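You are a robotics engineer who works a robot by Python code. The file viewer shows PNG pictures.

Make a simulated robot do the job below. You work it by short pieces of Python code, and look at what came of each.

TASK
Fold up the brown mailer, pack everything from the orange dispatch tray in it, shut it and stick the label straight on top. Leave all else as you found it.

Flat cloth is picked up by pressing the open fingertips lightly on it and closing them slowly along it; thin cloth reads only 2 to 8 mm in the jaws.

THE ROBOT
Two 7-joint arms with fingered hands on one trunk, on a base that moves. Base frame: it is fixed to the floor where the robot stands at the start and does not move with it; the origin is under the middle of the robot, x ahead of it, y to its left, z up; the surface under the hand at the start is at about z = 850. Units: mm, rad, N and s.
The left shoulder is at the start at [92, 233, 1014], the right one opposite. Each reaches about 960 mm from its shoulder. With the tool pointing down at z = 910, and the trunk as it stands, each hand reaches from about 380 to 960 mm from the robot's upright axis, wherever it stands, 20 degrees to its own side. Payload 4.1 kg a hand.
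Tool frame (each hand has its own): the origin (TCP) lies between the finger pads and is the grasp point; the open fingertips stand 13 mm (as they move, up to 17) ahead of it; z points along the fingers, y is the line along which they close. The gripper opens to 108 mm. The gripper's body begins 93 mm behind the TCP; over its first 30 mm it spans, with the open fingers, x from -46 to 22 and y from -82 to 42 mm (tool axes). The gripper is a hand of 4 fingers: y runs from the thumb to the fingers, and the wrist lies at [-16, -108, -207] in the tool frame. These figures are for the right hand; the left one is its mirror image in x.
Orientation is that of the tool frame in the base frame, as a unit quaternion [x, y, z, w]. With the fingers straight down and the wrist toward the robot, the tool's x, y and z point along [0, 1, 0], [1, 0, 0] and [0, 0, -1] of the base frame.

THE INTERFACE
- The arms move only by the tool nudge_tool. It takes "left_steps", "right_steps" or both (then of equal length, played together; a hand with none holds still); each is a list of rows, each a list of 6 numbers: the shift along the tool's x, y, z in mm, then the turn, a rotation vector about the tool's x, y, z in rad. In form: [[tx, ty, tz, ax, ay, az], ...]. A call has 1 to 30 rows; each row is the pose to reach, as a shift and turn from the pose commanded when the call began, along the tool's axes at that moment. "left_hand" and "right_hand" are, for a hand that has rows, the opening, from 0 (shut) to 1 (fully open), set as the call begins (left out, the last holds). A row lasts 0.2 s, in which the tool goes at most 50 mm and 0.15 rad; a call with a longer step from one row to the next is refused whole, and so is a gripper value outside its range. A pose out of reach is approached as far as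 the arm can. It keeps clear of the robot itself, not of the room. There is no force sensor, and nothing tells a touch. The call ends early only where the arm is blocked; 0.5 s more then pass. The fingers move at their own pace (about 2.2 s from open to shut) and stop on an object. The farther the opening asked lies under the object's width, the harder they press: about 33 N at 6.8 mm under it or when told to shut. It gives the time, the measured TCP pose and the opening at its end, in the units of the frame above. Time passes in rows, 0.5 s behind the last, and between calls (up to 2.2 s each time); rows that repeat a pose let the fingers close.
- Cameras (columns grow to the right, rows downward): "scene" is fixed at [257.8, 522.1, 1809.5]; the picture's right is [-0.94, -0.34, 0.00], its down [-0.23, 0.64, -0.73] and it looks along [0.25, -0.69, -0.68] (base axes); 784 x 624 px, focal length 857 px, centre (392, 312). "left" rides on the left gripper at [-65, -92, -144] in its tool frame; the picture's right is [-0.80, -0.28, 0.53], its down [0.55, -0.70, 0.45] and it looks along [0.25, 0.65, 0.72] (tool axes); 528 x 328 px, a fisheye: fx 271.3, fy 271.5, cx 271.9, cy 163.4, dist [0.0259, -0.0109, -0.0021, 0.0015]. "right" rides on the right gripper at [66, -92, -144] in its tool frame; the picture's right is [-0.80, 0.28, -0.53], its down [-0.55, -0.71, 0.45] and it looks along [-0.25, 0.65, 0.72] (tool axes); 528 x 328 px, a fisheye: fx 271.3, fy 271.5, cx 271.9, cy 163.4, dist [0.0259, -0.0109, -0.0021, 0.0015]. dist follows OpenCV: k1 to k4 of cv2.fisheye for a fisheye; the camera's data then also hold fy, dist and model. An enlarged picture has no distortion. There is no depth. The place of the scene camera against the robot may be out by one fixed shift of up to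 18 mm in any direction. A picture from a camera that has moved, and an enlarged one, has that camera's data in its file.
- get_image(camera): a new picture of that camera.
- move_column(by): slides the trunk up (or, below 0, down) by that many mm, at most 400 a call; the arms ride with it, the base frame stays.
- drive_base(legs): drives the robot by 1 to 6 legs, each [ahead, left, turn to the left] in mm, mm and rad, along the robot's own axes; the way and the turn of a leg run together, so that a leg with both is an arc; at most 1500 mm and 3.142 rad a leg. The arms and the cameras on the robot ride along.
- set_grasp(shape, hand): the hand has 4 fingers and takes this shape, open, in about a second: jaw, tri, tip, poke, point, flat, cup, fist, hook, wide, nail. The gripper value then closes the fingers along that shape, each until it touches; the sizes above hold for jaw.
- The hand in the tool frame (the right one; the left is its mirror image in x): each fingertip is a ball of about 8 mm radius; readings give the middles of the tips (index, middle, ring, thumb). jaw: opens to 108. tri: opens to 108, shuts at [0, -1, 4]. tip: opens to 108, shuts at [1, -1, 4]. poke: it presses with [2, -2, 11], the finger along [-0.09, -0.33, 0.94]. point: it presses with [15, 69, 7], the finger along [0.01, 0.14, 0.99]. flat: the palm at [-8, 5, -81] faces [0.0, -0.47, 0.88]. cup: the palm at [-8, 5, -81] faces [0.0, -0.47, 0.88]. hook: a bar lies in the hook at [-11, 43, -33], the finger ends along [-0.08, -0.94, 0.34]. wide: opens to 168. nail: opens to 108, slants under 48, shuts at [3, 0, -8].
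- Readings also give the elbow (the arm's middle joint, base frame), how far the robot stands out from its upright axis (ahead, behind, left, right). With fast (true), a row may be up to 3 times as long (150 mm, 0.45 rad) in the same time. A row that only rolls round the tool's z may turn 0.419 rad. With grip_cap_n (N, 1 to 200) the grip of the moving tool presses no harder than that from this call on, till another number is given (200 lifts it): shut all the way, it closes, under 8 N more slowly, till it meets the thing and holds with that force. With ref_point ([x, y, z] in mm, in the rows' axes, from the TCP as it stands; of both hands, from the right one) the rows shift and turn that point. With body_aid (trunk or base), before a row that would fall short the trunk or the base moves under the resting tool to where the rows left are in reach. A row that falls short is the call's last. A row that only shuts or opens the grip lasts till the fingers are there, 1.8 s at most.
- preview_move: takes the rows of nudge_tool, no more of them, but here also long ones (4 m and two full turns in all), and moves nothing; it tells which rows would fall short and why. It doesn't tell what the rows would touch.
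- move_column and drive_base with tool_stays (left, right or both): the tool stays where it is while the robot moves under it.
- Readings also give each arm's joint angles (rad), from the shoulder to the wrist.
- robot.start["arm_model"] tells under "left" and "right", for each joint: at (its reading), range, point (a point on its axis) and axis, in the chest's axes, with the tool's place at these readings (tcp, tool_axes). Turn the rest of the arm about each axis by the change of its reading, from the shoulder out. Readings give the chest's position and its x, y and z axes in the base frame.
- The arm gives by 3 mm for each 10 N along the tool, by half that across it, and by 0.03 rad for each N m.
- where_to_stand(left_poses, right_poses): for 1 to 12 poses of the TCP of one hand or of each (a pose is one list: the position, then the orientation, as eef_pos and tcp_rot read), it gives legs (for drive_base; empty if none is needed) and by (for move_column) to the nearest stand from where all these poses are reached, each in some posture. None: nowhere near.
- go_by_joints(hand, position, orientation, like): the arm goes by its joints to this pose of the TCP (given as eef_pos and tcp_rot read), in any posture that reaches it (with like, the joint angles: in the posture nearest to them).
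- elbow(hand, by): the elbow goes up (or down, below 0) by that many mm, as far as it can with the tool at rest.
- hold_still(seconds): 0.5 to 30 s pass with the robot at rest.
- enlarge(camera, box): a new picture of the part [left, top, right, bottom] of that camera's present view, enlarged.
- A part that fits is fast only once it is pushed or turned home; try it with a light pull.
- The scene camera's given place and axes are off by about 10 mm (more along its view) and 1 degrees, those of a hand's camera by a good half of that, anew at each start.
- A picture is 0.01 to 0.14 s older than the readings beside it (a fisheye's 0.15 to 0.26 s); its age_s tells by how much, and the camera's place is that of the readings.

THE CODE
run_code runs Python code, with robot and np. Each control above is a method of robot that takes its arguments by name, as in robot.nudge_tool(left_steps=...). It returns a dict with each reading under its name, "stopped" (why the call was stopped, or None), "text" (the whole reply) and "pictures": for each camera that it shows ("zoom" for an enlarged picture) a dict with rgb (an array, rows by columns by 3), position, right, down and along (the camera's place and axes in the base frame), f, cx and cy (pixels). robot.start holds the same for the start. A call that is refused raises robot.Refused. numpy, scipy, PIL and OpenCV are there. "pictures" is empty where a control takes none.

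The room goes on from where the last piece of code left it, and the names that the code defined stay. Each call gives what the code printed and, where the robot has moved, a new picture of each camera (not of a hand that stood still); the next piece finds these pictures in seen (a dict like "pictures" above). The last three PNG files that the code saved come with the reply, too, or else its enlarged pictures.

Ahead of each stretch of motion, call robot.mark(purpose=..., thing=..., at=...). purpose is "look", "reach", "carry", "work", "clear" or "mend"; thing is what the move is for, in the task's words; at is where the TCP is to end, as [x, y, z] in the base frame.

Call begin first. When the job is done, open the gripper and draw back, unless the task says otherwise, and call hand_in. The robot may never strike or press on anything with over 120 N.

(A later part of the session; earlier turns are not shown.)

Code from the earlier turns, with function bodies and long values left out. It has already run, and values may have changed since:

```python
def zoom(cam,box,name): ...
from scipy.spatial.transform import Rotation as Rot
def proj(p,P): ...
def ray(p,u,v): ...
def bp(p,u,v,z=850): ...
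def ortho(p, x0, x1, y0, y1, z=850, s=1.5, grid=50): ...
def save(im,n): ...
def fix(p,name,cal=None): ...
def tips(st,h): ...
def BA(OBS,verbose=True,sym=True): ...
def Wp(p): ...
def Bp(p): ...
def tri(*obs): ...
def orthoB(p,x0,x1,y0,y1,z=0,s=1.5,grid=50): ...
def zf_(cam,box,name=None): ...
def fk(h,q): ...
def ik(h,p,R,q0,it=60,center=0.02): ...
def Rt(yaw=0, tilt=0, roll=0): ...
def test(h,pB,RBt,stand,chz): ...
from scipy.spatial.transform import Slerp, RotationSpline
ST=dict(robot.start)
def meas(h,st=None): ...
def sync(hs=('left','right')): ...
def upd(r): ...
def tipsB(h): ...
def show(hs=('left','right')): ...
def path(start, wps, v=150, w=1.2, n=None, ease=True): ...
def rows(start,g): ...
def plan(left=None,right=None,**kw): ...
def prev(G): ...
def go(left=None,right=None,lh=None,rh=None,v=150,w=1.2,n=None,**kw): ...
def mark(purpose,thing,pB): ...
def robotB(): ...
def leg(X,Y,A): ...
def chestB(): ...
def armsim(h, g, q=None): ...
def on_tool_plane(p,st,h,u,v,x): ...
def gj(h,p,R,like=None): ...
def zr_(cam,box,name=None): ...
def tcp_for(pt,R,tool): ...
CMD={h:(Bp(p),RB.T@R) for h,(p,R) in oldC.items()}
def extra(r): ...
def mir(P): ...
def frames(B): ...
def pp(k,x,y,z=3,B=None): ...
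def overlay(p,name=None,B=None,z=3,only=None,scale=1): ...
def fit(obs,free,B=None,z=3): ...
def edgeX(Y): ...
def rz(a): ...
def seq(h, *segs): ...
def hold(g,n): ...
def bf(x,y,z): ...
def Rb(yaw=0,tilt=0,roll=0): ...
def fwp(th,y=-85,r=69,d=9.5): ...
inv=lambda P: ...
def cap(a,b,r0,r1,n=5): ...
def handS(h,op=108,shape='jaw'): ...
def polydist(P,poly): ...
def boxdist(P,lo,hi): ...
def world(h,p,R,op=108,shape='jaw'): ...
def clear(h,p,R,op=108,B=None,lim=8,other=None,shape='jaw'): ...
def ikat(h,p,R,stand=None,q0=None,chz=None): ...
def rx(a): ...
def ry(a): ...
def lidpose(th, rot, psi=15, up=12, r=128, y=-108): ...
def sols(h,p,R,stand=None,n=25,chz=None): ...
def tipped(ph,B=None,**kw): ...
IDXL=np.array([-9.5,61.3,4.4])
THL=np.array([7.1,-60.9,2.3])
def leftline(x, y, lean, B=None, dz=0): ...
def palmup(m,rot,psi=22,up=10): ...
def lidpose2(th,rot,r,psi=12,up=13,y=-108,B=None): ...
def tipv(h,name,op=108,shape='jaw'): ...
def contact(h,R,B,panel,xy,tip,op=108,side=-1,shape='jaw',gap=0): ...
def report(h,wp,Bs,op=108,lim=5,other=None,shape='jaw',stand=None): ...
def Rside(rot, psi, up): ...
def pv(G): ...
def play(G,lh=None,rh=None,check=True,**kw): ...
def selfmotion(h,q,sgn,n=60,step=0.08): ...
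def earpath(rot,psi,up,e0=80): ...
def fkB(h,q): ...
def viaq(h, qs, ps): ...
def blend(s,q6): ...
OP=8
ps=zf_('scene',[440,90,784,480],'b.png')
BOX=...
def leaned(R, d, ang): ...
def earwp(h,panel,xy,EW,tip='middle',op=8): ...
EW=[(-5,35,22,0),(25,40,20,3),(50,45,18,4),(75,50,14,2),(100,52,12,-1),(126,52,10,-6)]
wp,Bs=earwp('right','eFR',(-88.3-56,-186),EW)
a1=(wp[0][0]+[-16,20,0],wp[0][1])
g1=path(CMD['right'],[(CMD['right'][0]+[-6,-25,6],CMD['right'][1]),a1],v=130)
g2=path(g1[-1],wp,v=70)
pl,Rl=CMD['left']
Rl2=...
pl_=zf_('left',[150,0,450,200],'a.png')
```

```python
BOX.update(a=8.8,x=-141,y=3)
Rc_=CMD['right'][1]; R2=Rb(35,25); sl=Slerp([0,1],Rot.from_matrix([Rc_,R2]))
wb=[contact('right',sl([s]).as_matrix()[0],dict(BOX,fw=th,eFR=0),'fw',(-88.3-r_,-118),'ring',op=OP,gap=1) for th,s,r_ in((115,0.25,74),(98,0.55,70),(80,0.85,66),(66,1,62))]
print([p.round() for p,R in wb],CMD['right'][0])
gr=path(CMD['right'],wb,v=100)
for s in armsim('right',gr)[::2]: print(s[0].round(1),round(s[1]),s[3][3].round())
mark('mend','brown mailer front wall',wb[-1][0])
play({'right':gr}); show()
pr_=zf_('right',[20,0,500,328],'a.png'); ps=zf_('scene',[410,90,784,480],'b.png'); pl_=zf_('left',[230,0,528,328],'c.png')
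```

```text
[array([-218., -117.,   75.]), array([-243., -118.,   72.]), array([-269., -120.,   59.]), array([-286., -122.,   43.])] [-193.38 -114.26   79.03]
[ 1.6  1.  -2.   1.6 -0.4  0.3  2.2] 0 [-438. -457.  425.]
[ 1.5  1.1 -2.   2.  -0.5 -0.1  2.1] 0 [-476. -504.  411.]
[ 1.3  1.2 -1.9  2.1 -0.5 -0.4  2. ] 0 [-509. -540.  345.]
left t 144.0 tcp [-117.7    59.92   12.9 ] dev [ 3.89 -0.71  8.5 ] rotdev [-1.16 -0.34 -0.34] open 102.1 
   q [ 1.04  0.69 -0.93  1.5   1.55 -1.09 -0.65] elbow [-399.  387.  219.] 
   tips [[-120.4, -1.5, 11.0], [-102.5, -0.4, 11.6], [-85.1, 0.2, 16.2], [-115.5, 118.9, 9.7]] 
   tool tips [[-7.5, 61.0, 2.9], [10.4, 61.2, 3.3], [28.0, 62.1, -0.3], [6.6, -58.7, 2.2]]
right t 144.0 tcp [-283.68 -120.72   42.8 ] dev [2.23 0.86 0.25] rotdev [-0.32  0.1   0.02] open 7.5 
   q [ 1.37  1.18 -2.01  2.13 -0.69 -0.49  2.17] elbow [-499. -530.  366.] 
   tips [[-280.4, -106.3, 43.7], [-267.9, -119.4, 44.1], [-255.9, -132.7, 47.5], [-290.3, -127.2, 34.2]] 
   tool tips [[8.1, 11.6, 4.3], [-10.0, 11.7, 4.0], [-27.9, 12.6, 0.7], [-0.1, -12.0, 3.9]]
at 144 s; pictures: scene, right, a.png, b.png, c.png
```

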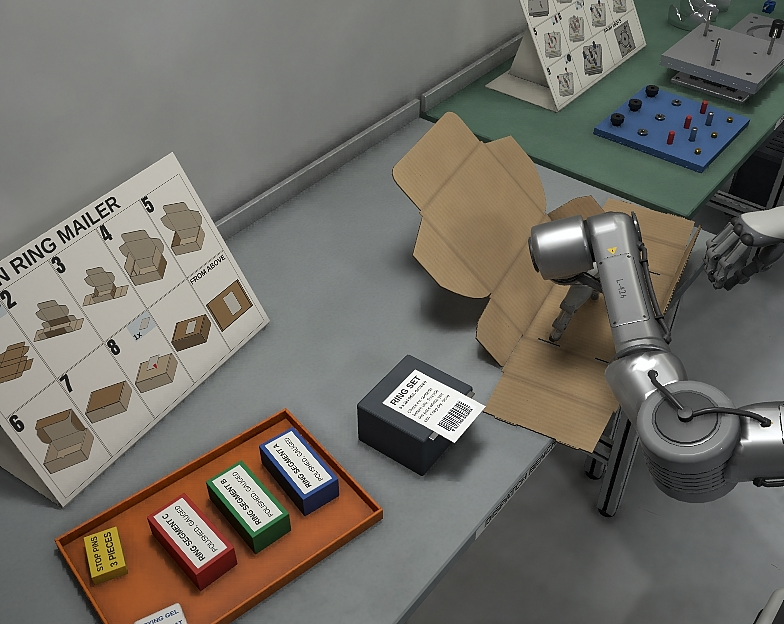

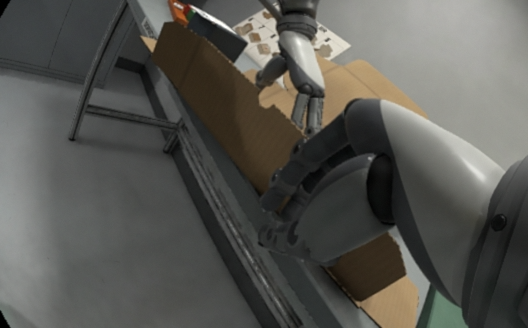

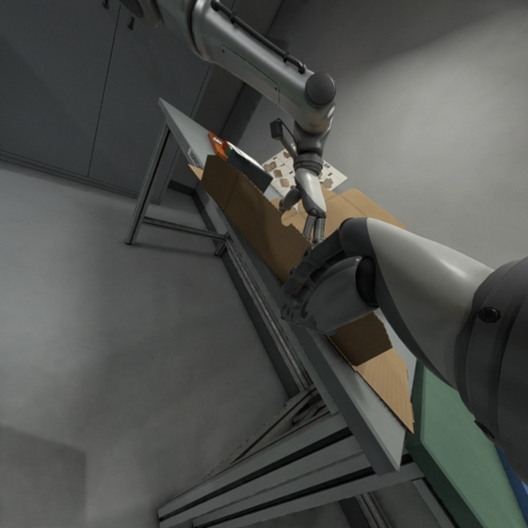

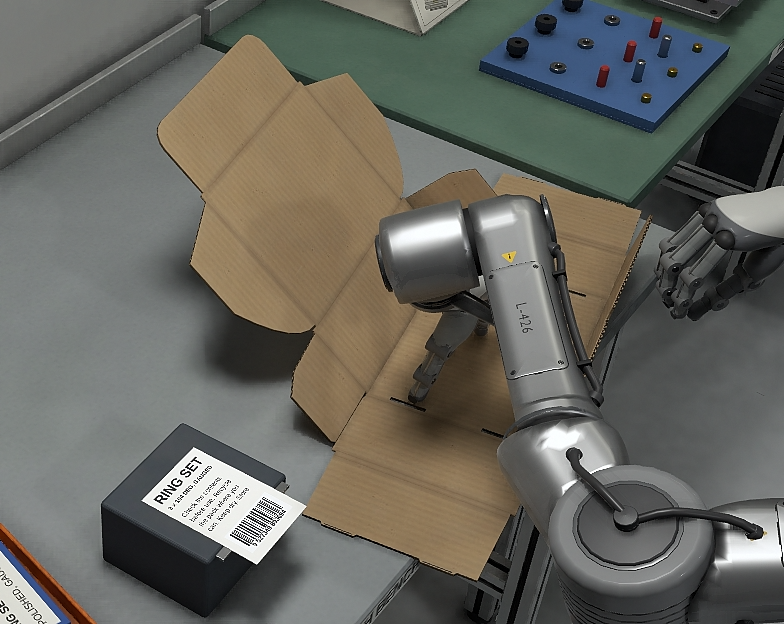

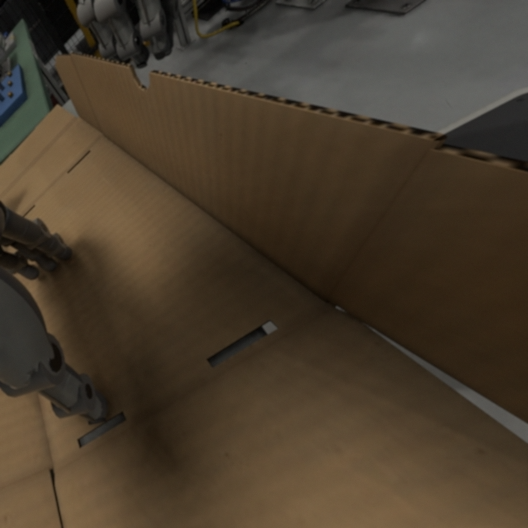

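```python
sr=fix(seen['right'],'right')
BOX=fit([(ps,'iR',(-81,-300.3),(641,210)),(ps,'iR',(81,-300.3),(502,174)),(ps,'iL',(-81,300.3),(477,579)),(ps,'oL',(88,210.5),(334,449)),(ps,'eBL',(152,208),(290,398)),(ps,'dR',(307.4,-191.5),(346,73)),(ps,'dL',(307.4,191.5),(190,263)),(ps,'dL',(244.4,191.5),(234,311)),(ps,'lid',(340.7,117.5),(202,196)),(ps,'lid',(340.7,-117.5),(299,82)),(ps,'eFR',(-152,-208),(651,216)),(ps,'eBR',(152,-208),(475,169)),
(sr,'eFR',(-152,-208,0),(407,274)),(sr,'eFR',(-95,-208,0),(361,302)),(sr,'fw',(-170.2,11.3,0),(258,93)),
(pl_,'fw',(-170.2,11.3),(150,72)),(pl_,'fw',(-170.2,-11.3),(131,65)),(pl_,'fw',(-170.2,126),(438,140))],['x','y','a','bw','lid','fw','eBR','eFR'],dict(BOX,fw=80))
overlay(sr,'a.png',scale=2,only=['eFR','fw','iR','oR'])
def earwp2(h,panel,xy,EW,tip='index',op=8):
    wp=[];Bs=[]
    for e_,yaw,tilt,dw in EW:
        B=dict(BOX); B[panel]=e_; w='fw' if panel[1]=='F' else 'bw'; B[w]=BOX[w]+dw
        wp.append(contact(h,Rb(yaw,tilt),B,panel,xy,tip,op=op)); Bs.append(B)
    return wp,Bs
EW=[(0,-8,42,0),(25,12,42,4),(50,32,42,4),(75,52,42,2),(100,70,42,-1),(126,88,42,-4)]
wp,Bs=earwp2('right','eFR',(-88.3-33,-198),EW)
for (p,R),B in zip(wp,Bs): print(p.round(),clear('right',p,R,OP,B,5,world('left',*meas('left'))))
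a1=(wp[0][0]+[-16,0,3],wp[0][1])
g1=path(CMD['right'],[a1],v=130); g2=path(g1[-1],wp,v=70)
for (p,R),s in list(zip(g1+g2,armsim('right',g1+g2)))[::2]: print(s[0].round(1),round(s[1]),s[3][3].round())
print([clear('right',p,R,OP,lim=5) for p,R in g1]); print(pv({'right':g1+g2}))
```

```text
{'x': -139.8, 'y': 2.3, 'a': 8.9, 'bw': 42.1, 'lid': -0.6, 'fw': 79.4, 'eBR': 75.8, 'eFR': 0.8} res mm [1.9 0.8 1.7 1.9 1.5 0.5 1.1 3.1 0.9 1.5 2.4 0.1 2.6 1.5 1.8 2.8 3.5 1.3]
[-222. -219.   28.] ['index/eFR 2', 'indextip/eFR 0', 'middle/eFR 2']
[-185. -214.   32.] ['index/eFR 3', 'indextip/eFR 0']
[-156. -195.   35.] ['index/eFR 3', 'indextip/eFR 0']
[-138. -166.   40.] ['index/eFR 3', 'indextip/eFR 0']
[-136. -133.   44.] ['index/eFR 3', 'indextip/eFR 0']
[-149. -100.   45.] ['index/eFR 4', 'indextip/eFR 0']
[ 1.3  1.2 -1.9  2.1 -0.6 -0.5  2.1] 0 [-506. -539.  346.]
[ 1.1  1.2 -1.8  2.2 -0.6 -0.8  2. ] 0 [-530. -552.  297.]
[ 0.9  1.1 -1.6  2.2 -0.6 -1.1  2. ] 0 [-547. -551.  242.]
[ 0.7  1.1 -1.5  2.1 -0.6 -1.3  1.9] 0 [-560. -544.  200.]
[ 0.7  1.  -1.4  2.1 -0.6 -1.2  1.9] 0 [-566. -541.  187.]
[ 0.7  1.1 -1.3  1.9 -0.8 -0.7  2. ] 0 [-579. -558.  208.]
[ 0.5  1.  -0.9  1.7 -1.1 -0.1  2.2] 0 [-599. -542.  156.]
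[ 0.4  0.7 -0.5  1.5 -1.1  0.5  1.9] 0 [-587. -481.   86.]
[ 0.6  0.7 -0.5  1.2 -0.9  0.8  1.7] 0 [-537. -451.   97.]
[ 0.7  0.6 -0.6  1.  -0.8  1.1  1.5] 0 [-484. -415.  121.]
[ 0.9  0.5 -0.7  0.7 -0.8  1.4  1.4] 0 [-442. -373.  148.]
[[], [], [], [], [], [], []]
(True, 'every row is in reach')
at 144 s; pictures: scene, a.png
```

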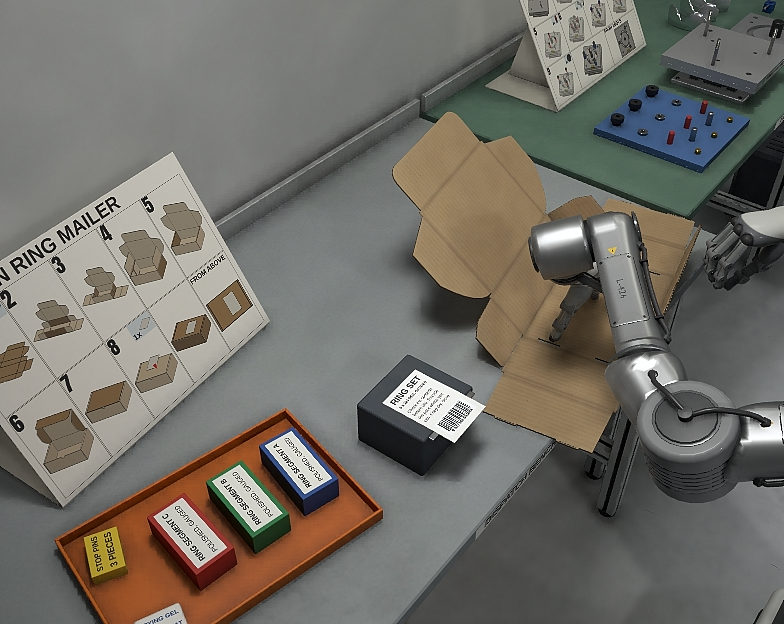

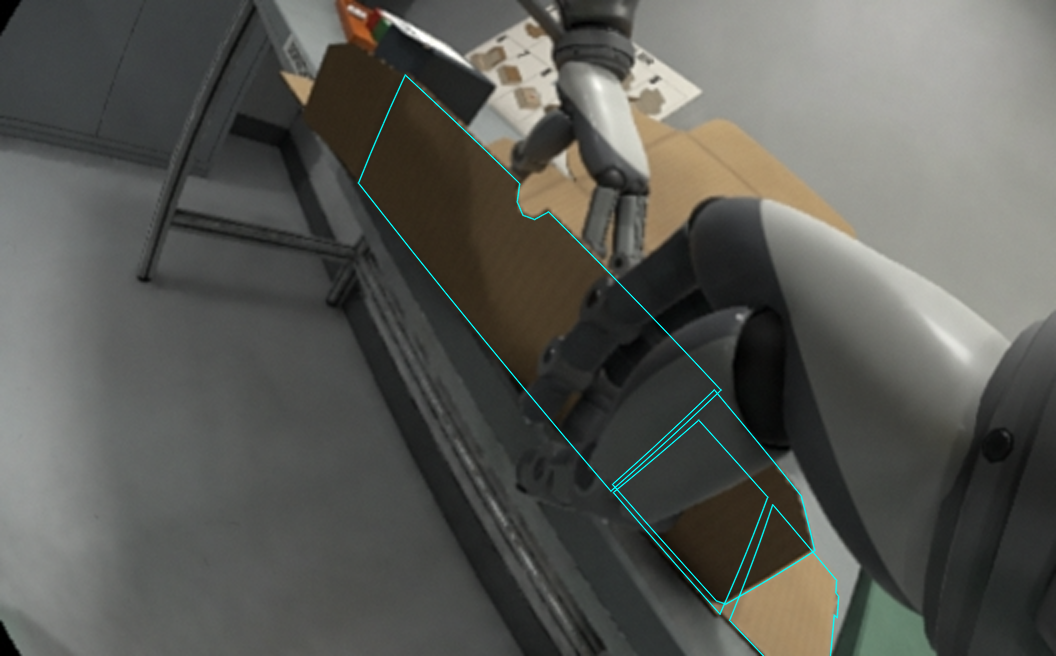

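```python
def earwp3(h,panel,EW,tip='index',op=8):
    wp=[];Bs=[]; sx=-1 if panel[1]=='F' else 1; sy=-1 if panel[2]=='R' else 1
    for e_,yaw,tilt,dw,r_,l_ in EW:
        B=dict(BOX); B[panel]=e_; w='fw' if panel[1]=='F' else 'bw'; B[w]=BOX[w]+dw
        wp.append(contact(h,Rb(yaw,tilt),B,panel,(sx*(88.3+r_),sy*(124+l_)),tip,op=op)); Bs.append(B)
    return wp,Bs
EW=[(0,-10,42,0,33,69),(25,5,42,4,33,69),(52,20,38,5,34,68),(78,32,28,2,38,68),(103,42,18,-1,42,68),(128,48,8,-4,45,68)]
wp,Bs=earwp3('right','eFR',EW)
for (p,R),B in zip(wp,Bs): print(p.round(),clear('right',p,R,OP,B,5,world('left',*meas('left'))))
a1=(wp[0][0]+[-16,0,3],wp[0][1])
g1=path(CMD['right'],[a1],v=130); g2=path(g1[-1],wp,v=70)
for (p,R),s in list(zip(g1+g2,armsim('right',g1+g2)))[::3]: print(s[0].round(1),round(s[1]),s[3][3].round())
print(pv({'right':g1+g2}))
mark('work','brown mailer front right ear',wp[-1][0])
play({'right':g1+path(g1[-1],wp[:3],v=70)}); show()
overlay(zf_('right',[100,50,500,328]),'a.png',Bs[2],only=['eFR','fw']); overlay(zf_('left',[150,0,450,200]),'b.png',Bs[2],only=['eFR','eBR','fw','base'])
```

```text
[-224. -213.   27.] ['index/eFR 3', 'indextip/eFR 1', 'middle/eFR 0', 'middletip/eFR 5']
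[-190. -209.   32.] ['index/eFR 2', 'indextip/eFR 0', 'middle/eFR 4']
[-162. -189.   36.] ['index/eFR 2', 'indextip/eFR 0']
[-150. -163.   47.] ['index/eFR 0', 'indextip/eFR 0']
[-151. -134.   57.] ['index/eFR -1', 'indextip/eFR 0']
[-166. -108.   62.] ['index/eFR 0', 'indextip/eFR 0']
[ 1.3  1.2 -1.9  2.1 -0.6 -0.5  2.1] 0 [-505. -538.  346.]
[ 1.   1.2 -1.7  2.2 -0.6 -0.9  2. ] 0 [-534. -552.  277.]
[ 0.8  1.1 -1.5  2.2 -0.6 -1.3  1.9] 0 [-554. -539.  199.]
[ 0.7  1.  -1.4  2.1 -0.6 -1.2  1.9] 0 [-566. -534.  172.]
[ 0.7  1.1 -1.2  1.9 -0.7 -0.6  1.9] 0 [-571. -551.  201.]
[ 1.   1.1 -1.4  1.8 -0.4 -0.2  1.8] 0 [-516. -536.  263.]
[ 1.5  1.  -1.9  1.7 -0.1  0.1  1.8] 0 [-444. -475.  384.]
(True, 'every row is in reach')
left t 148.1 tcp [-117.64   59.73   12.9 ] dev [ 3.95 -0.9   8.5 ] rotdev [-1.14 -0.46 -0.34] open 100.1 
   q [ 1.03  0.69 -0.93  1.49  1.55 -1.08 -0.65] elbow [-400.  388.  224.] 
   tips [[-120.3, -1.7, 11.0], [-103.3, -0.9, 10.9], [-85.1, -0.0, 16.3], [-115.1, 118.9, 10.6]] 
   tool tips [[-7.5, 61.0, 2.9], [9.5, 61.5, 4.0], [28.0, 62.1, -0.3], [7.0, -58.8, 1.3]]
right t 148.1 tcp [-162.08 -189.55   36.7 ] dev [-0.03 -0.34  0.53] rotdev [ 0.11 -0.09 -0.18] open 6.9 
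   q [ 1.24  1.13 -1.9   1.77 -1.   -0.61  2.6 ] elbow [-494. -530.  331.] 
   tips [[-155.6, -176.8, 40.5], [-147.0, -192.7, 40.8], [-139.6, -209.0, 43.9], [-168.2, -193.0, 26.2]] 
   tool tips [[8.1, 11.6, 4.3], [-10.0, 11.7, 4.0], [-27.9, 12.6, 0.7], [-0.1, -12.0, 3.9]]
at 149 s; pictures: scene, right, a.png, b.png
```

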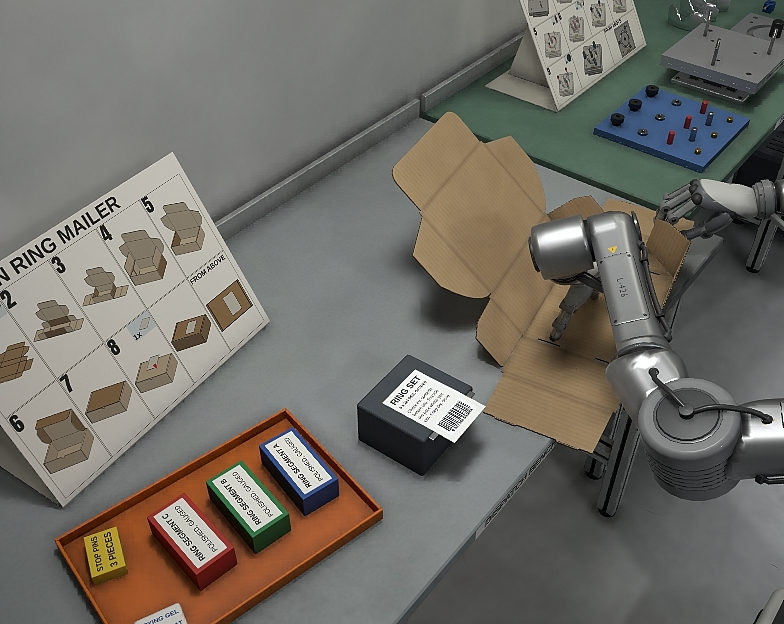

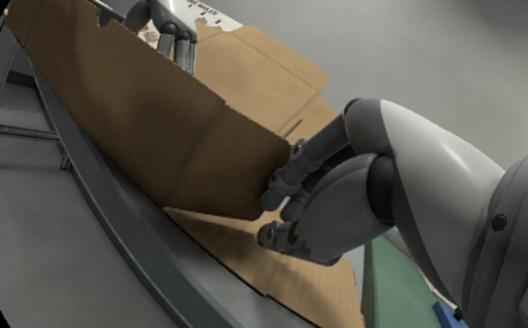

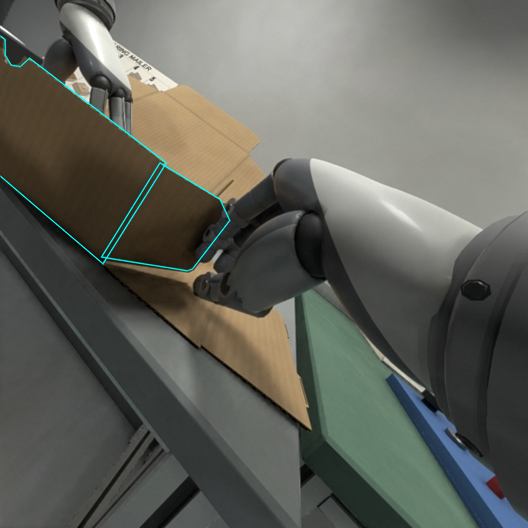

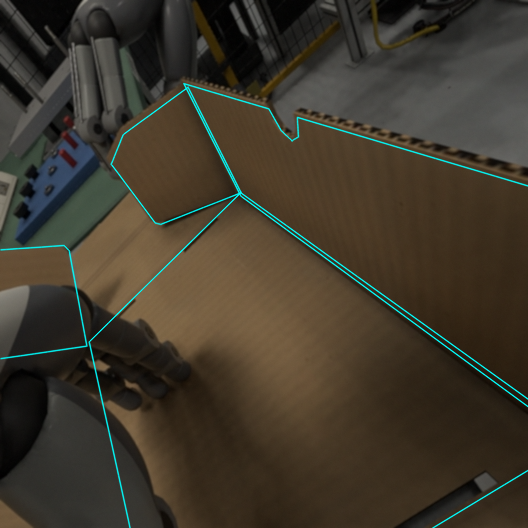

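```python
gr=path(CMD['right'],wp[3:],v=70)
play({'right':gr}); show(['right'])
overlay(zf_('left',[150,0,450,200]),'b.png',Bs[-1],only=['eFR','eBR','fw','base'])
```

```text
right t 153.0 tcp [-166.49 -108.32   62.4 ] dev [-0.14 -0.75  0.01] rotdev [ 0.22 -0.05 -0.15] open 6.3 
   q [ 1.35  0.97 -1.57  1.51 -1.16  0.45  2.65] elbow [-443. -472.  350.] 
   tips [[-167.1, -93.4, 59.2], [-151.5, -103.6, 60.1], [-136.3, -113.1, 63.5], [-172.6, -117.8, 56.8]] 
   tool tips [[8.7, 11.6, 4.9], [-10.0, 11.7, 4.0], [-27.9, 12.6, 0.7], [-0.1, -12.0, 3.9]]
at 153 s; pictures: scene, right, b.png
```

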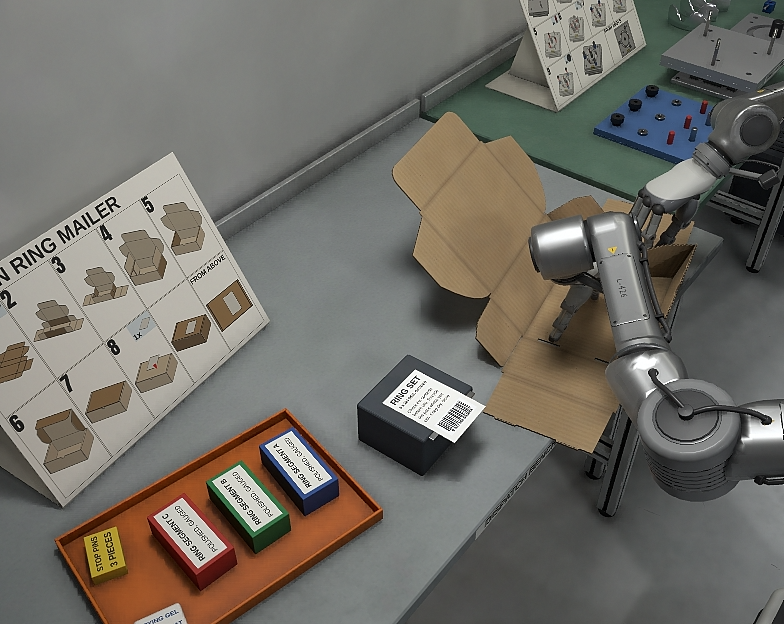

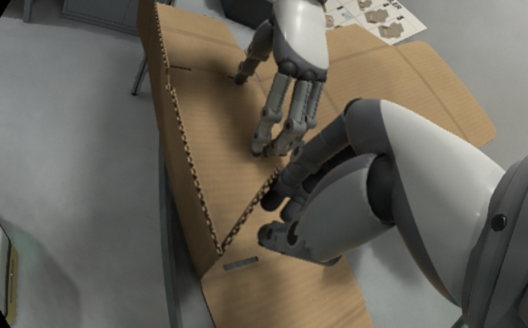

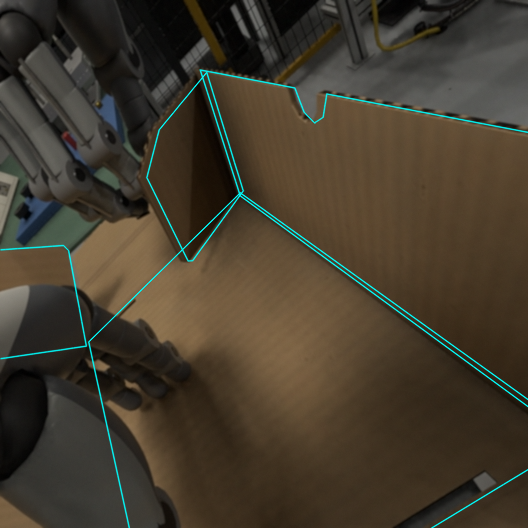

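```python
BOX.update(eFR=68,fw=76)
TB=np.array([0,-12,3.9])
pl,Rl=CMD['left']
piv=tipsB('left')[3]; piv[2]=0; da=-2.5-BOX['a']
t0=pp('iR',83+17,-258); t0[2]=7.5
Ra=Rb(-5,3)
wo=[(wp[4][0]+[3,-4,4],Rb(36,22)),(wp[3][0]+[14,-22,10],Rb(18,28)),(bf(35,-245,55),Rb(-2,18)),(tcp_for(t0+[0,0,16],Ra,TB),Ra)]
gr=seq('right',(wo,dict(v=150)),([(tcp_for(t0,Ra,TB),Ra)],dict(n=2)))
for (p,R),s in list(zip(gr,armsim('right',gr)))[::2]: print(s[0].round(1),round(s[1]),s[3][3].round(),clear('right',p,R,OP,lim=4))
print(pv({'right':gr}))
Rl2=Rl@Rot.from_euler('x',-5.5,degrees=True).as_matrix(); print((Rl2@IDXL-Rl@IDXL)[2])
gl=path(CMD['left'],[(tcp_for(pl+Rl@THL+[0,0,2],Rl2,THL),Rl2)],n=len(gr))
mark('mend','brown mailer',tcp_for(t0,Ra,TB))
play({'left':gl,'right':gr}); show()
```

```text
[ 1.4  1.  -1.6  1.5 -1.1  0.4  2.6] 0 [-440. -474.  352.] ['thumb/eFR -3']
[ 1.3  1.1 -1.7  1.6 -1.   0.   2.6] 0 [-463. -501.  348.] ['thumb/eFR -9', 'thumbtip/eFR -2']
[ 1.4  1.1 -1.9  1.7 -0.7 -0.4  2.4] 0 [-471. -508.  368.] ['index/eFR -3', 'indextip/eFR -4']
[ 1.4  1.1 -1.9  1.8 -0.2 -0.5  2.1] 0 [-469. -506.  369.] []
[ 1.5  1.  -1.9  1.7  0.3 -0.6  1.8] 0 [-438. -470.  378.] []
[ 1.5  0.8 -2.   1.4  0.9 -0.5  1.4] 0 [-396. -403.  382.] []
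[ 1.5  0.8 -1.9  1.3  1.  -0.5  1.2] 0 [-392. -396.  355.] []
(True, 'every row is in reach')
5.888424077424469
left t 156.4 tcp [-119.87   62.48   17.3 ] dev [2.06 1.36 5.08] rotdev [-0.28 -0.34 -0.18] open 103.0 
   q [ 1.    0.7  -0.88  1.51  1.6  -1.05 -0.7 ] elbow [-406.  396.  212.] 
   tips [[-122.7, 1.1, 20.3], [-105.2, 1.4, 20.3], [-87.5, 3.1, 25.6], [-116.2, 123.1, 8.6]] 
   tool tips [[-7.5, 61.0, 2.9], [9.9, 62.0, 4.0], [28.0, 62.1, -0.3], [8.0, -60.8, 2.8]]
right t 156.4 tcp [  12.7  -235.13   15.5 ] dev [1.91 1.14 3.48] rotdev [-0.17  0.2  -0.1 ] open 7.5 
   q [ 1.7   0.63 -2.42  1.26  0.94 -0.23  1.71] elbow [-377. -341.  415.] 
   tips [[23.4, -225.4, 12.4], [25.2, -244.3, 12.1], [27.2, -262.1, 15.5], [0.9, -236.0, 11.0]] 
   tool tips [[9.0, 11.2, 3.6], [-10.0, 11.7, 4.0], [-27.9, 12.6, 0.7], [-0.1, -12.0, 3.9]]
at 156 s; pictures: scene, right, left
```

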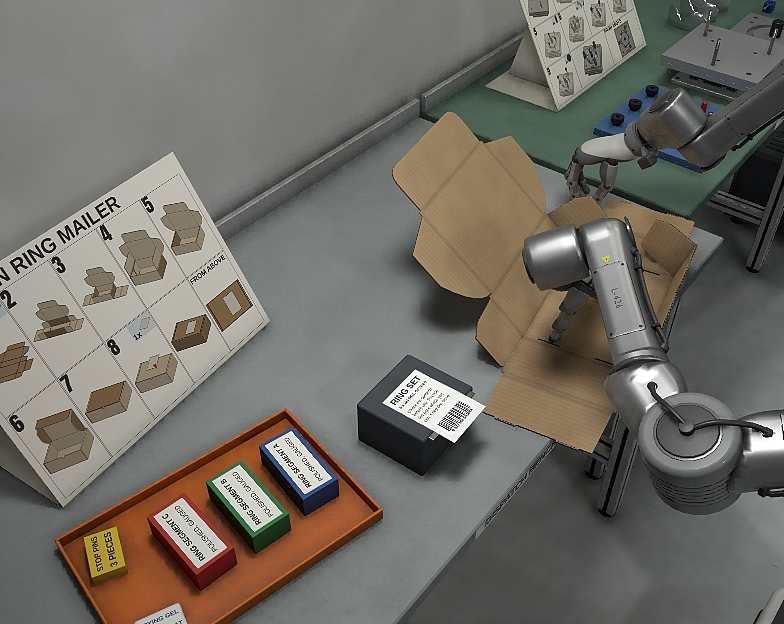

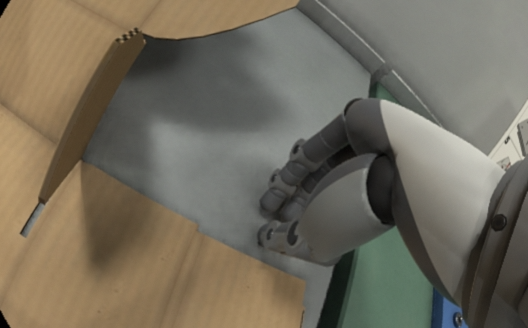

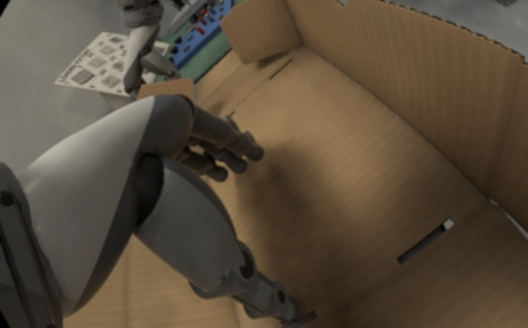

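```python
ps=zf_('scene',[410,90,784,480]); overlay(ps,'s.png')
```

```text
at 156 s; pictures: s.png
```

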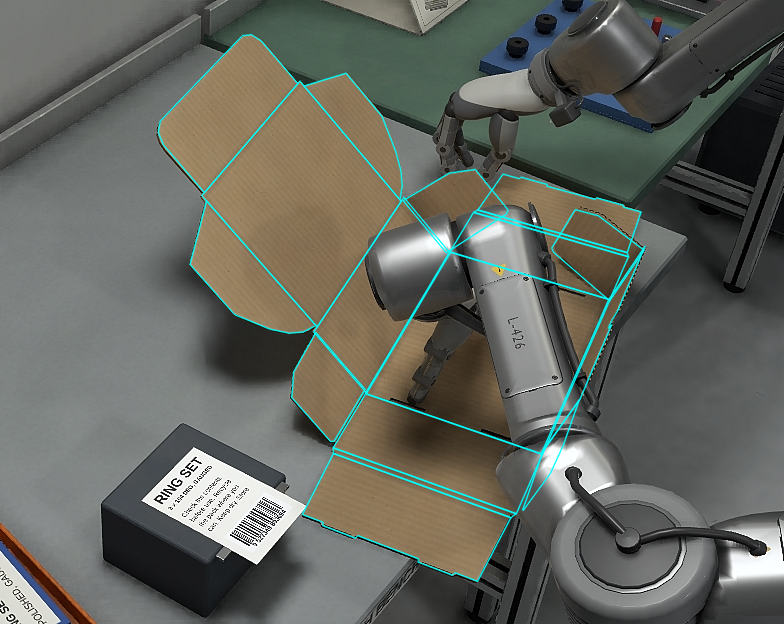

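```python
show()
print(piv,da,TB,t0)
sync(['right'])
pR,RR=CMD['right']; th=tipsB('right')[3]; TBm=RR.T@(th-pR); print(TBm)
arc=[piv+rz(a)@(pp('iR',83+6.3,-258)-piv) for a in np.linspace(0,da,5)]
for a in arc: a[2]=7.3
print(np.array(arc))
w0=[(tcp_for([th[0]-3,th[1]-1,7.3],RR,TBm),RR)]
w1=[(tcp_for(a,RR,TBm),RR) for a in arc]
g=seq('right',(w0,dict(v=30)),(w1,dict(v=70)))
print(len(g),pv({'right':g}))
for p,R in g[::2]: print(p.round(),clear('right',p,R,8,lim=3))
```

```text
left t 156.4 tcp [-119.87   62.48   17.3 ] dev [2.06 1.36 5.08] rotdev [-0.28 -0.34 -0.18] open 103.0 
   q [ 1.    0.7  -0.88  1.51  1.6  -1.05 -0.7 ] elbow [-406.  396.  212.] 
   tips [[-122.7, 1.1, 20.3], [-105.2, 1.4, 20.3], [-87.5, 3.1, 25.6], [-116.2, 123.1, 8.6]] 
   tool tips [[-7.5, 61.0, 2.9], [9.9, 62.0, 4.0], [28.0, 62.1, -0.3], [8.0, -60.8, 2.8]]
right t 156.4 tcp [  12.7  -235.13   15.5 ] dev [1.91 1.14 3.48] rotdev [-0.17  0.2  -0.1 ] open 7.5 
   q [ 1.7   0.63 -2.42  1.26  0.94 -0.23  1.71] elbow [-377. -341.  415.] 
   tips [[23.4, -225.4, 12.4], [25.2, -244.3, 12.1], [27.2, -262.1, 15.5], [0.9, -236.0, 11.0]] 
   tool tips [[9.0, 11.2, 3.6], [-10.0, 11.7, 4.0], [-27.9, 12.6, 0.7], [-0.1, -12.0, 3.9]]
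[-114.31  121.15    0.  ] -11.434492400535772 [  0.  -12.    3.9] [  -0.96 -237.08    7.5 ]
[ -0.1 -12.    3.9]
[[ -11.53 -238.74    7.3 ]
 [ -29.61 -243.42    7.3 ]
 [ -47.89 -247.19    7.3 ]
 [ -66.35 -250.05    7.3 ]
 [ -84.92 -251.98    7.3 ]]
8 (True, 'every row is in reach')
[  10. -236.   12.] ['indextip/table 0', 'middletip/table 0', 'thumbtip/table 1']
[  -9. -240.   12.] ['indextip/table 0', 'middletip/table 0', 'thumbtip/iR -2', 'thumbtip/table 1']
[ -39. -247.   12.] ['indextip/iR -3', 'indextip/table 0', 'middletip/iR -3', 'middletip/table 0', 'ringtip/iR 1', 'thumbtip/iR -2', 'thumbtip/table 1']
[ -68. -251.   12.] ['indextip/iR -3', 'indextip/table 0', 'middletip/iR -3', 'middletip/table 0', 'ringtip/iR 1', 'thumbtip/iR -2', 'thumbtip/table 1']
at 156 s; pictures: scene
```

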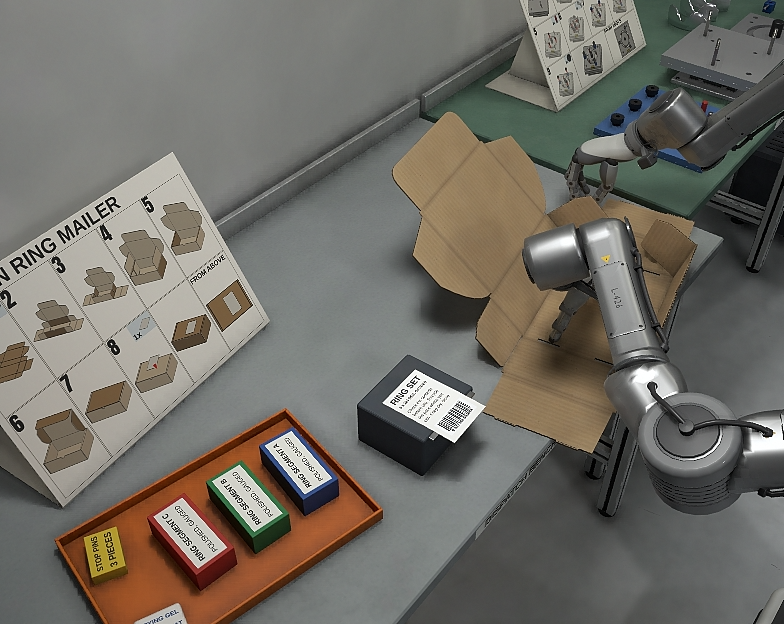

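```python
mark('work','brown mailer: square it at the table edge',w1[-1][0])
play({'right':seq('right',(w0,dict(v=30)))}); show(['right'])
dz=(meas('right')[0]-CMD['right'][0])[2]
if dz>2.5:
    w1=[(p+[0,0,dz-1.5],R) for p,R in w1]
play({'right':seq('right',(w1,dict(v=70)))}); show()
BOX0=dict(BOX); c=piv+rz(da)@(np.array([BOX['x'],BOX['y'],0])-piv); BOX.update(x=c[0],y=c[1],a=BOX['a']+da)
ps=zf_('scene',[410,90,784,480]); overlay(ps,'s.png')
```

```text
right t 157.1 tcp [  10.12 -236.26   12.5 ] dev [ 0.42 -0.13  0.72] rotdev [ 0.19 -0.13  0.  ] open 8.5 
   q [ 1.69  0.65 -2.4   1.27  0.91 -0.24  1.71] elbow [-380. -349.  414.] 
   tips [[20.9, -226.5, 9.5], [22.7, -245.4, 9.1], [24.6, -263.3, 12.4], [0.5, -235.5, 9.0]] 
   tool tips [[9.0, 11.2, 3.6], [-10.0, 11.7, 4.0], [-27.9, 12.6, 0.7], [1.4, -9.7, 3.0]]
left t 158.8 tcp [-119.74   62.42   17.4 ] dev [2.19 1.3  5.18] rotdev [-0.28 -0.34 -0.18] open 102.7 
   q [ 1.    0.7  -0.88  1.51  1.6  -1.05 -0.7 ] elbow [-405.  397.  215.] 
   tips [[-122.6, 1.0, 20.4], [-105.1, 1.3, 20.4], [-87.4, 3.1, 25.7], [-116.5, 123.9, 9.6]] 
   tool tips [[-7.5, 61.0, 2.9], [9.9, 62.0, 4.0], [28.0, 62.1, -0.3], [7.7, -61.6, 1.8]]
right t 158.8 tcp [ -73.93 -251.     13.  ] dev [-0.78  0.07  1.22] rotdev [ 0.16 -0.38 -0.16] open 9.8 
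   q [ 1.59  0.92 -2.14  1.64  0.61 -0.52  1.75] elbow [-423. -439.  407.] 
   tips [[-63.2, -241.3, 10.0], [-61.4, -260.2, 9.7], [-59.5, -278.0, 13.0], [-86.3, -251.9, 9.3]] 
   tool tips [[9.0, 11.2, 3.6], [-10.0, 11.7, 4.0], [-27.9, 12.6, 0.7], [-0.1, -12.6, 3.0]]
at 159 s; pictures: scene, right, s.png
```

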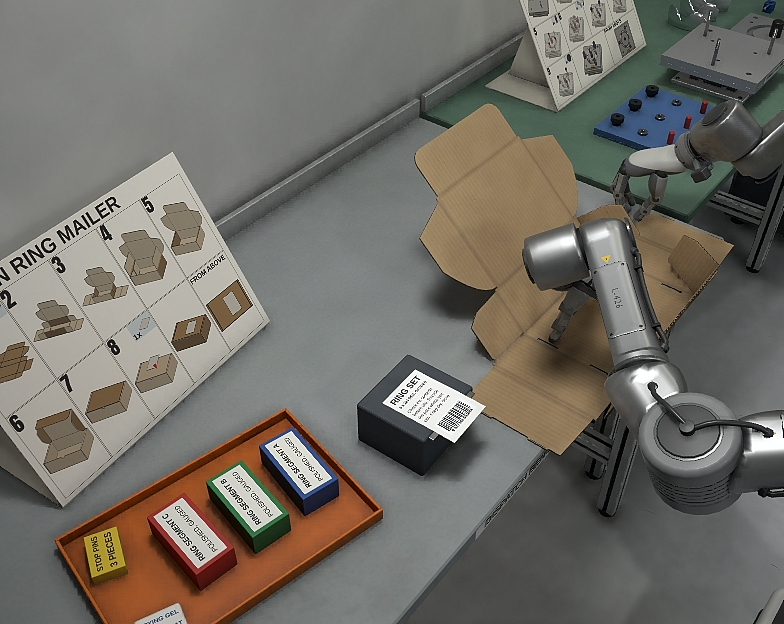

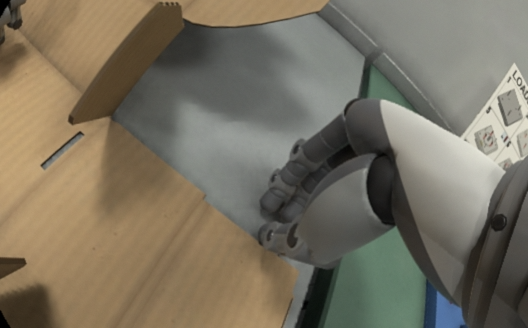

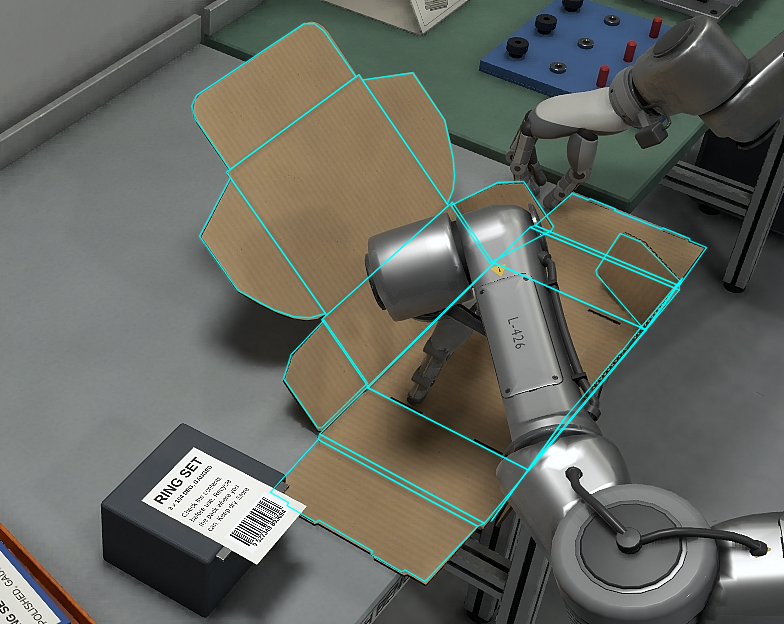

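```python
z1=zf_('scene',[460,330,660,470]); z2=zf_('scene',[610,190,770,330])
overlay(z1,'a.png'); overlay(z2,'b.png')
pr=fix(seen['right'],'right') if False else zf_('right',[0,0,528,328]); overlay(pr,'c.png')
print(BOX); print(chestB()[0], {k:v for k,v in ST.items() if 'stand' in k or 'out' in k})
RF=Rb(5,28)
TIPF=np.array([12,114,-38.])
for tip in [(-330,-205,120),(-290,-198,-14),(-246,-192,-14)]:
    p=tcp_for(tip,RF,TIPF); print(tip,p.round(), (p+RF@[-16,-108,-207]).round())
g=seq('right',([(CMD['right'][0]+[5,0,45],CMD['right'][1]),(np.array([-200,-270,95.]),Rb(0,15)),(tcp_for((-330,-225,110),RF,TIPF),RF),(tcp_for((-290,-198,-14),RF,TIPF),RF)],dict(v=200)))
S=armsim('right',g)
for (p,R),(q,e1,e2,P) in list(zip(g,S))[::2]: print(p.round(),q.round(2),round(e1,1),P[3].round())
print(pv({'right':g}))
```

```text
{'x': np.float64(-162.88017749200148), 'y': np.float64(9.67203030755465), 'a': -2.5, 'z': 0.0, 'pitch': 0.0, 'roll': 0.0, 'fw': 76, 'bw': 42.1275003419706, 'eFL': -3, 'eFR': 68, 'eBL': 0.0, 'eBR': 75.80853624148259, 'lid': -0.6067836190672501, 'dL': 0.0, 'dR': 0.0, 'tuck': 0.0, 'oL': 0.0, 'sL': 0.0, 'iL': 0.0, 'oR': 0.0, 'sR': 0.0, 'iR': 0.0}
[-820.03    0.91  337.7 ] {'stands out': [817.0, 289.0, 493.0, 512.0], 'right hand out of reach, approached as far as the arm can': 'row 7 (row 7: joint 3, 5 at its end (1 is at the shoulder); short by 15.0 mm and 0.07 rad)', "left joints allow a turn about the tool's z of": [2.269, -2.443], "right joints allow a turn about the tool's z of": [2.269, -1.745]}
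(-330, -205, 120) [-412. -221.   33.] [-604. -245.  165.]
(-290, -198, -14) [-372. -214. -101.] [-564. -238.   31.]
(-246, -192, -14) [-328. -208. -101.] [-520. -232.   31.]
[ -70. -251.   27.] [ 1.57  0.94 -2.07  1.64  0.7  -0.55  1.62] 0.0 [-424. -446.  405.]
[ -86. -255.   74.] [ 1.52  1.05 -1.88  1.78  0.66 -0.71  1.58] 0.0 [-451. -481.  405.]
[-173. -268.   94.] [ 1.35  1.25 -1.73  2.14  0.36 -0.97  1.75] 0.0 [-512. -541.  385.]
[-255. -268.   90.] [ 1.15  1.35 -1.66  2.38  0.08 -1.15  1.84] 0.0 [-558. -573.  357.]
[-347. -258.   69.] [ 0.88  1.38 -1.66  2.49 -0.28 -1.31  1.88] 35.9 [-600. -591.  312.]
[-407. -245.   36.] [ 0.6   1.3  -1.66  2.49 -0.63 -1.41  1.85] 38.6 [-635. -592.  248.]
[-409. -232.  -11.] [ 0.45  1.19 -1.58  2.44 -0.74 -1.37  1.83] 0.0 [-651. -578.  193.]
[-381. -216.  -87.] [ 0.36  1.04 -1.49  2.19 -0.77 -1.25  1.85] 0.0 [-656. -550.  138.]
(False, 'right hand would fall short: row 9, 10, 11, 12 (row 9: joint 3, 4 at its end (1 is at the shoulder); short by 10.0 mm and 0.0 rad; another posture of the arm reaches the last pose; with body_aid the robot looks for a place from which the rows are in reach)')
at 159 s; pictures: scene, a.png, b.png, c.png
```

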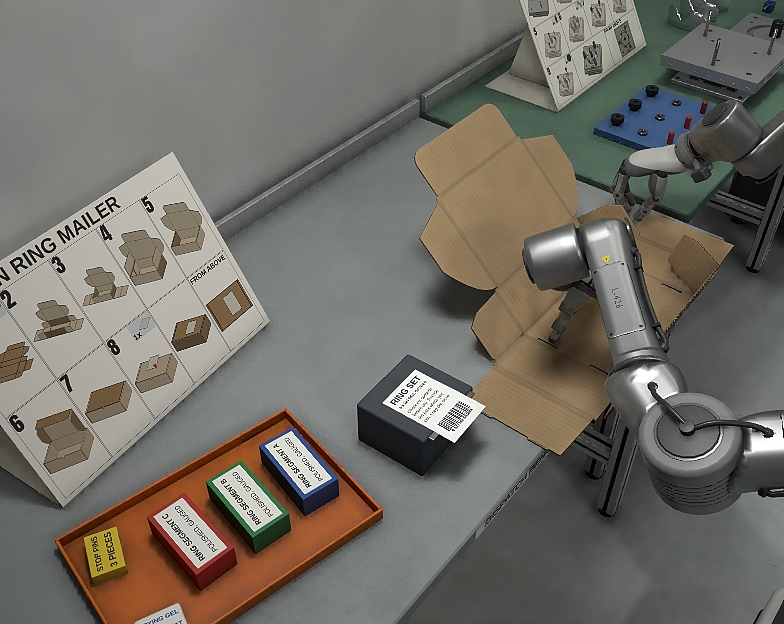

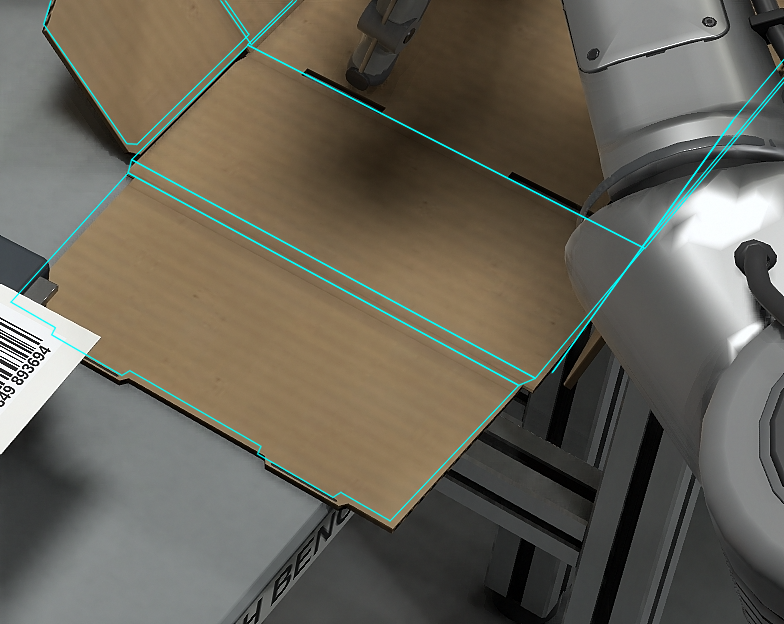

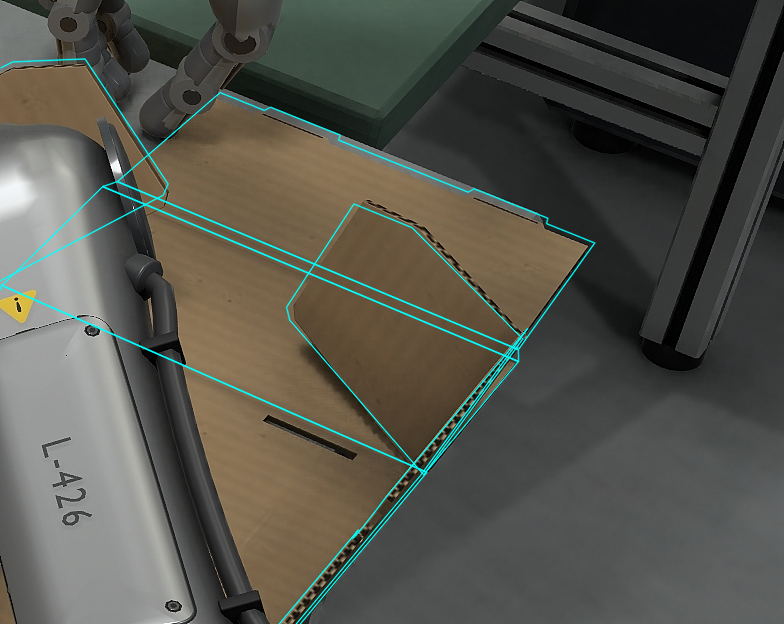

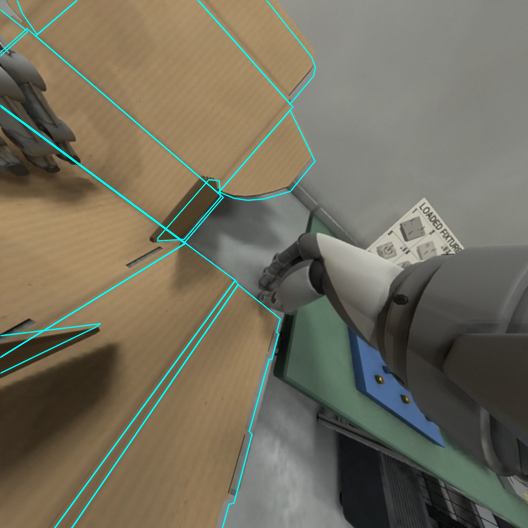

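```python
BOX=fit([(z1,'iL',(-81,300.3),(395,527)),(z1,'iL',(29,304),(127,384)),(z1,'iL',(-29,304),(266,461)),(z2,'iR',(-81,-300.3),(589,246)),(z2,'iR',(81,-300.3),(216,97)),(z2,'base',(-64,-120.6),(353,455)),(z2,'base',(-28,-120.6),(266,419)),
 (z2,'eFR',(-152,-208,1.5),(364,201)),(z2,'eFR',(-164.6,-183.4,1.5),(424,229))],['x','y','a','fw','eFR'])
pL,RL=CMD['left']; thL=pL+RL@np.array([8,-60.8,2.8]); d=(RL@[-7.5,61,2.9]+pL)-thL; ax=np.cross([0,0,1],d); ax/=np.linalg.norm(ax)
Rr=Rot.from_rotvec(ax*np.radians(5.3)).as_matrix(); WL=[(thL+Rr@(pL-thL),Rr@RL)]
print('left cmd tips',[(WL[0][0]+WL[0][1]@np.array(t)).round(1) for t in ST['left_fingertips']])
WR=[(CMD['right'][0]+[4,0,16],CMD['right'][1]),(np.array([-95,-262,42.]),Rb(0,12))]
print(clear('right',*WR[-1],108,lim=15))
mark('reach','brown mailer: right side wall',WR[-1][0])
go(left=WL,right=WR,v=70)
r=upd(robot.set_grasp(shape='flat',hand='right')); print(extra(r)); show()
```

```text
{'x': -164.0, 'y': 11.9, 'a': -2.1, 'fw': 74.0, 'eFR': 67.2} res mm [0.7 0.4 1.2 1.2 1.4 1.3 0.5 0.9 0.3]
left cmd tips [array([-124.6,   -0.8,    3.6]), array([-107.1,   -0.5,    3.6]), array([-89.4,   0.8,   9.1]), array([-118.9,  122.6,    4.8])]
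[]
[]
left t 161.1 tcp [-120.83   61.87   13.8 ] dev [1.13 1.26 7.23] rotdev [-0.73 -0.3  -0.5 ] open 101.9 
   q [ 1.03  0.69 -0.93  1.51  1.54 -1.08 -0.65] elbow [-400.  391.  221.] 
   tips [[-124.0, 0.5, 11.6], [-106.5, 0.6, 11.7], [-88.8, 1.9, 17.2], [-118.2, 123.5, 10.1]] 
   tool tips [[-7.5, 61.0, 2.9], [9.9, 62.0, 4.0], [28.0, 62.1, -0.3], [6.6, -61.4, 2.9]]
right t 161.1 tcp [ -96.65 -262.77   39.2 ] dev [-1.65 -0.77 -2.8 ] rotdev [-0.05 -0.2   0.06] open 103.7 
   q [ 1.5   1.04 -2.02  1.82  0.32 -0.76  1.95] elbow [-454. -486.  392.] 
   tips [[-1.3, -252.9, 84.4], [8.6, -276.9, 80.4], [-4.7, -300.8, 80.3], [-51.7, -250.9, 78.0]] 
   tool tips [[13.2, 102.3, -24.1], [-10.5, 112.0, -17.9], [-34.8, 99.8, -20.4], [13.4, 51.7, -28.5]]
at 161 s; pictures: scene, right, left
```

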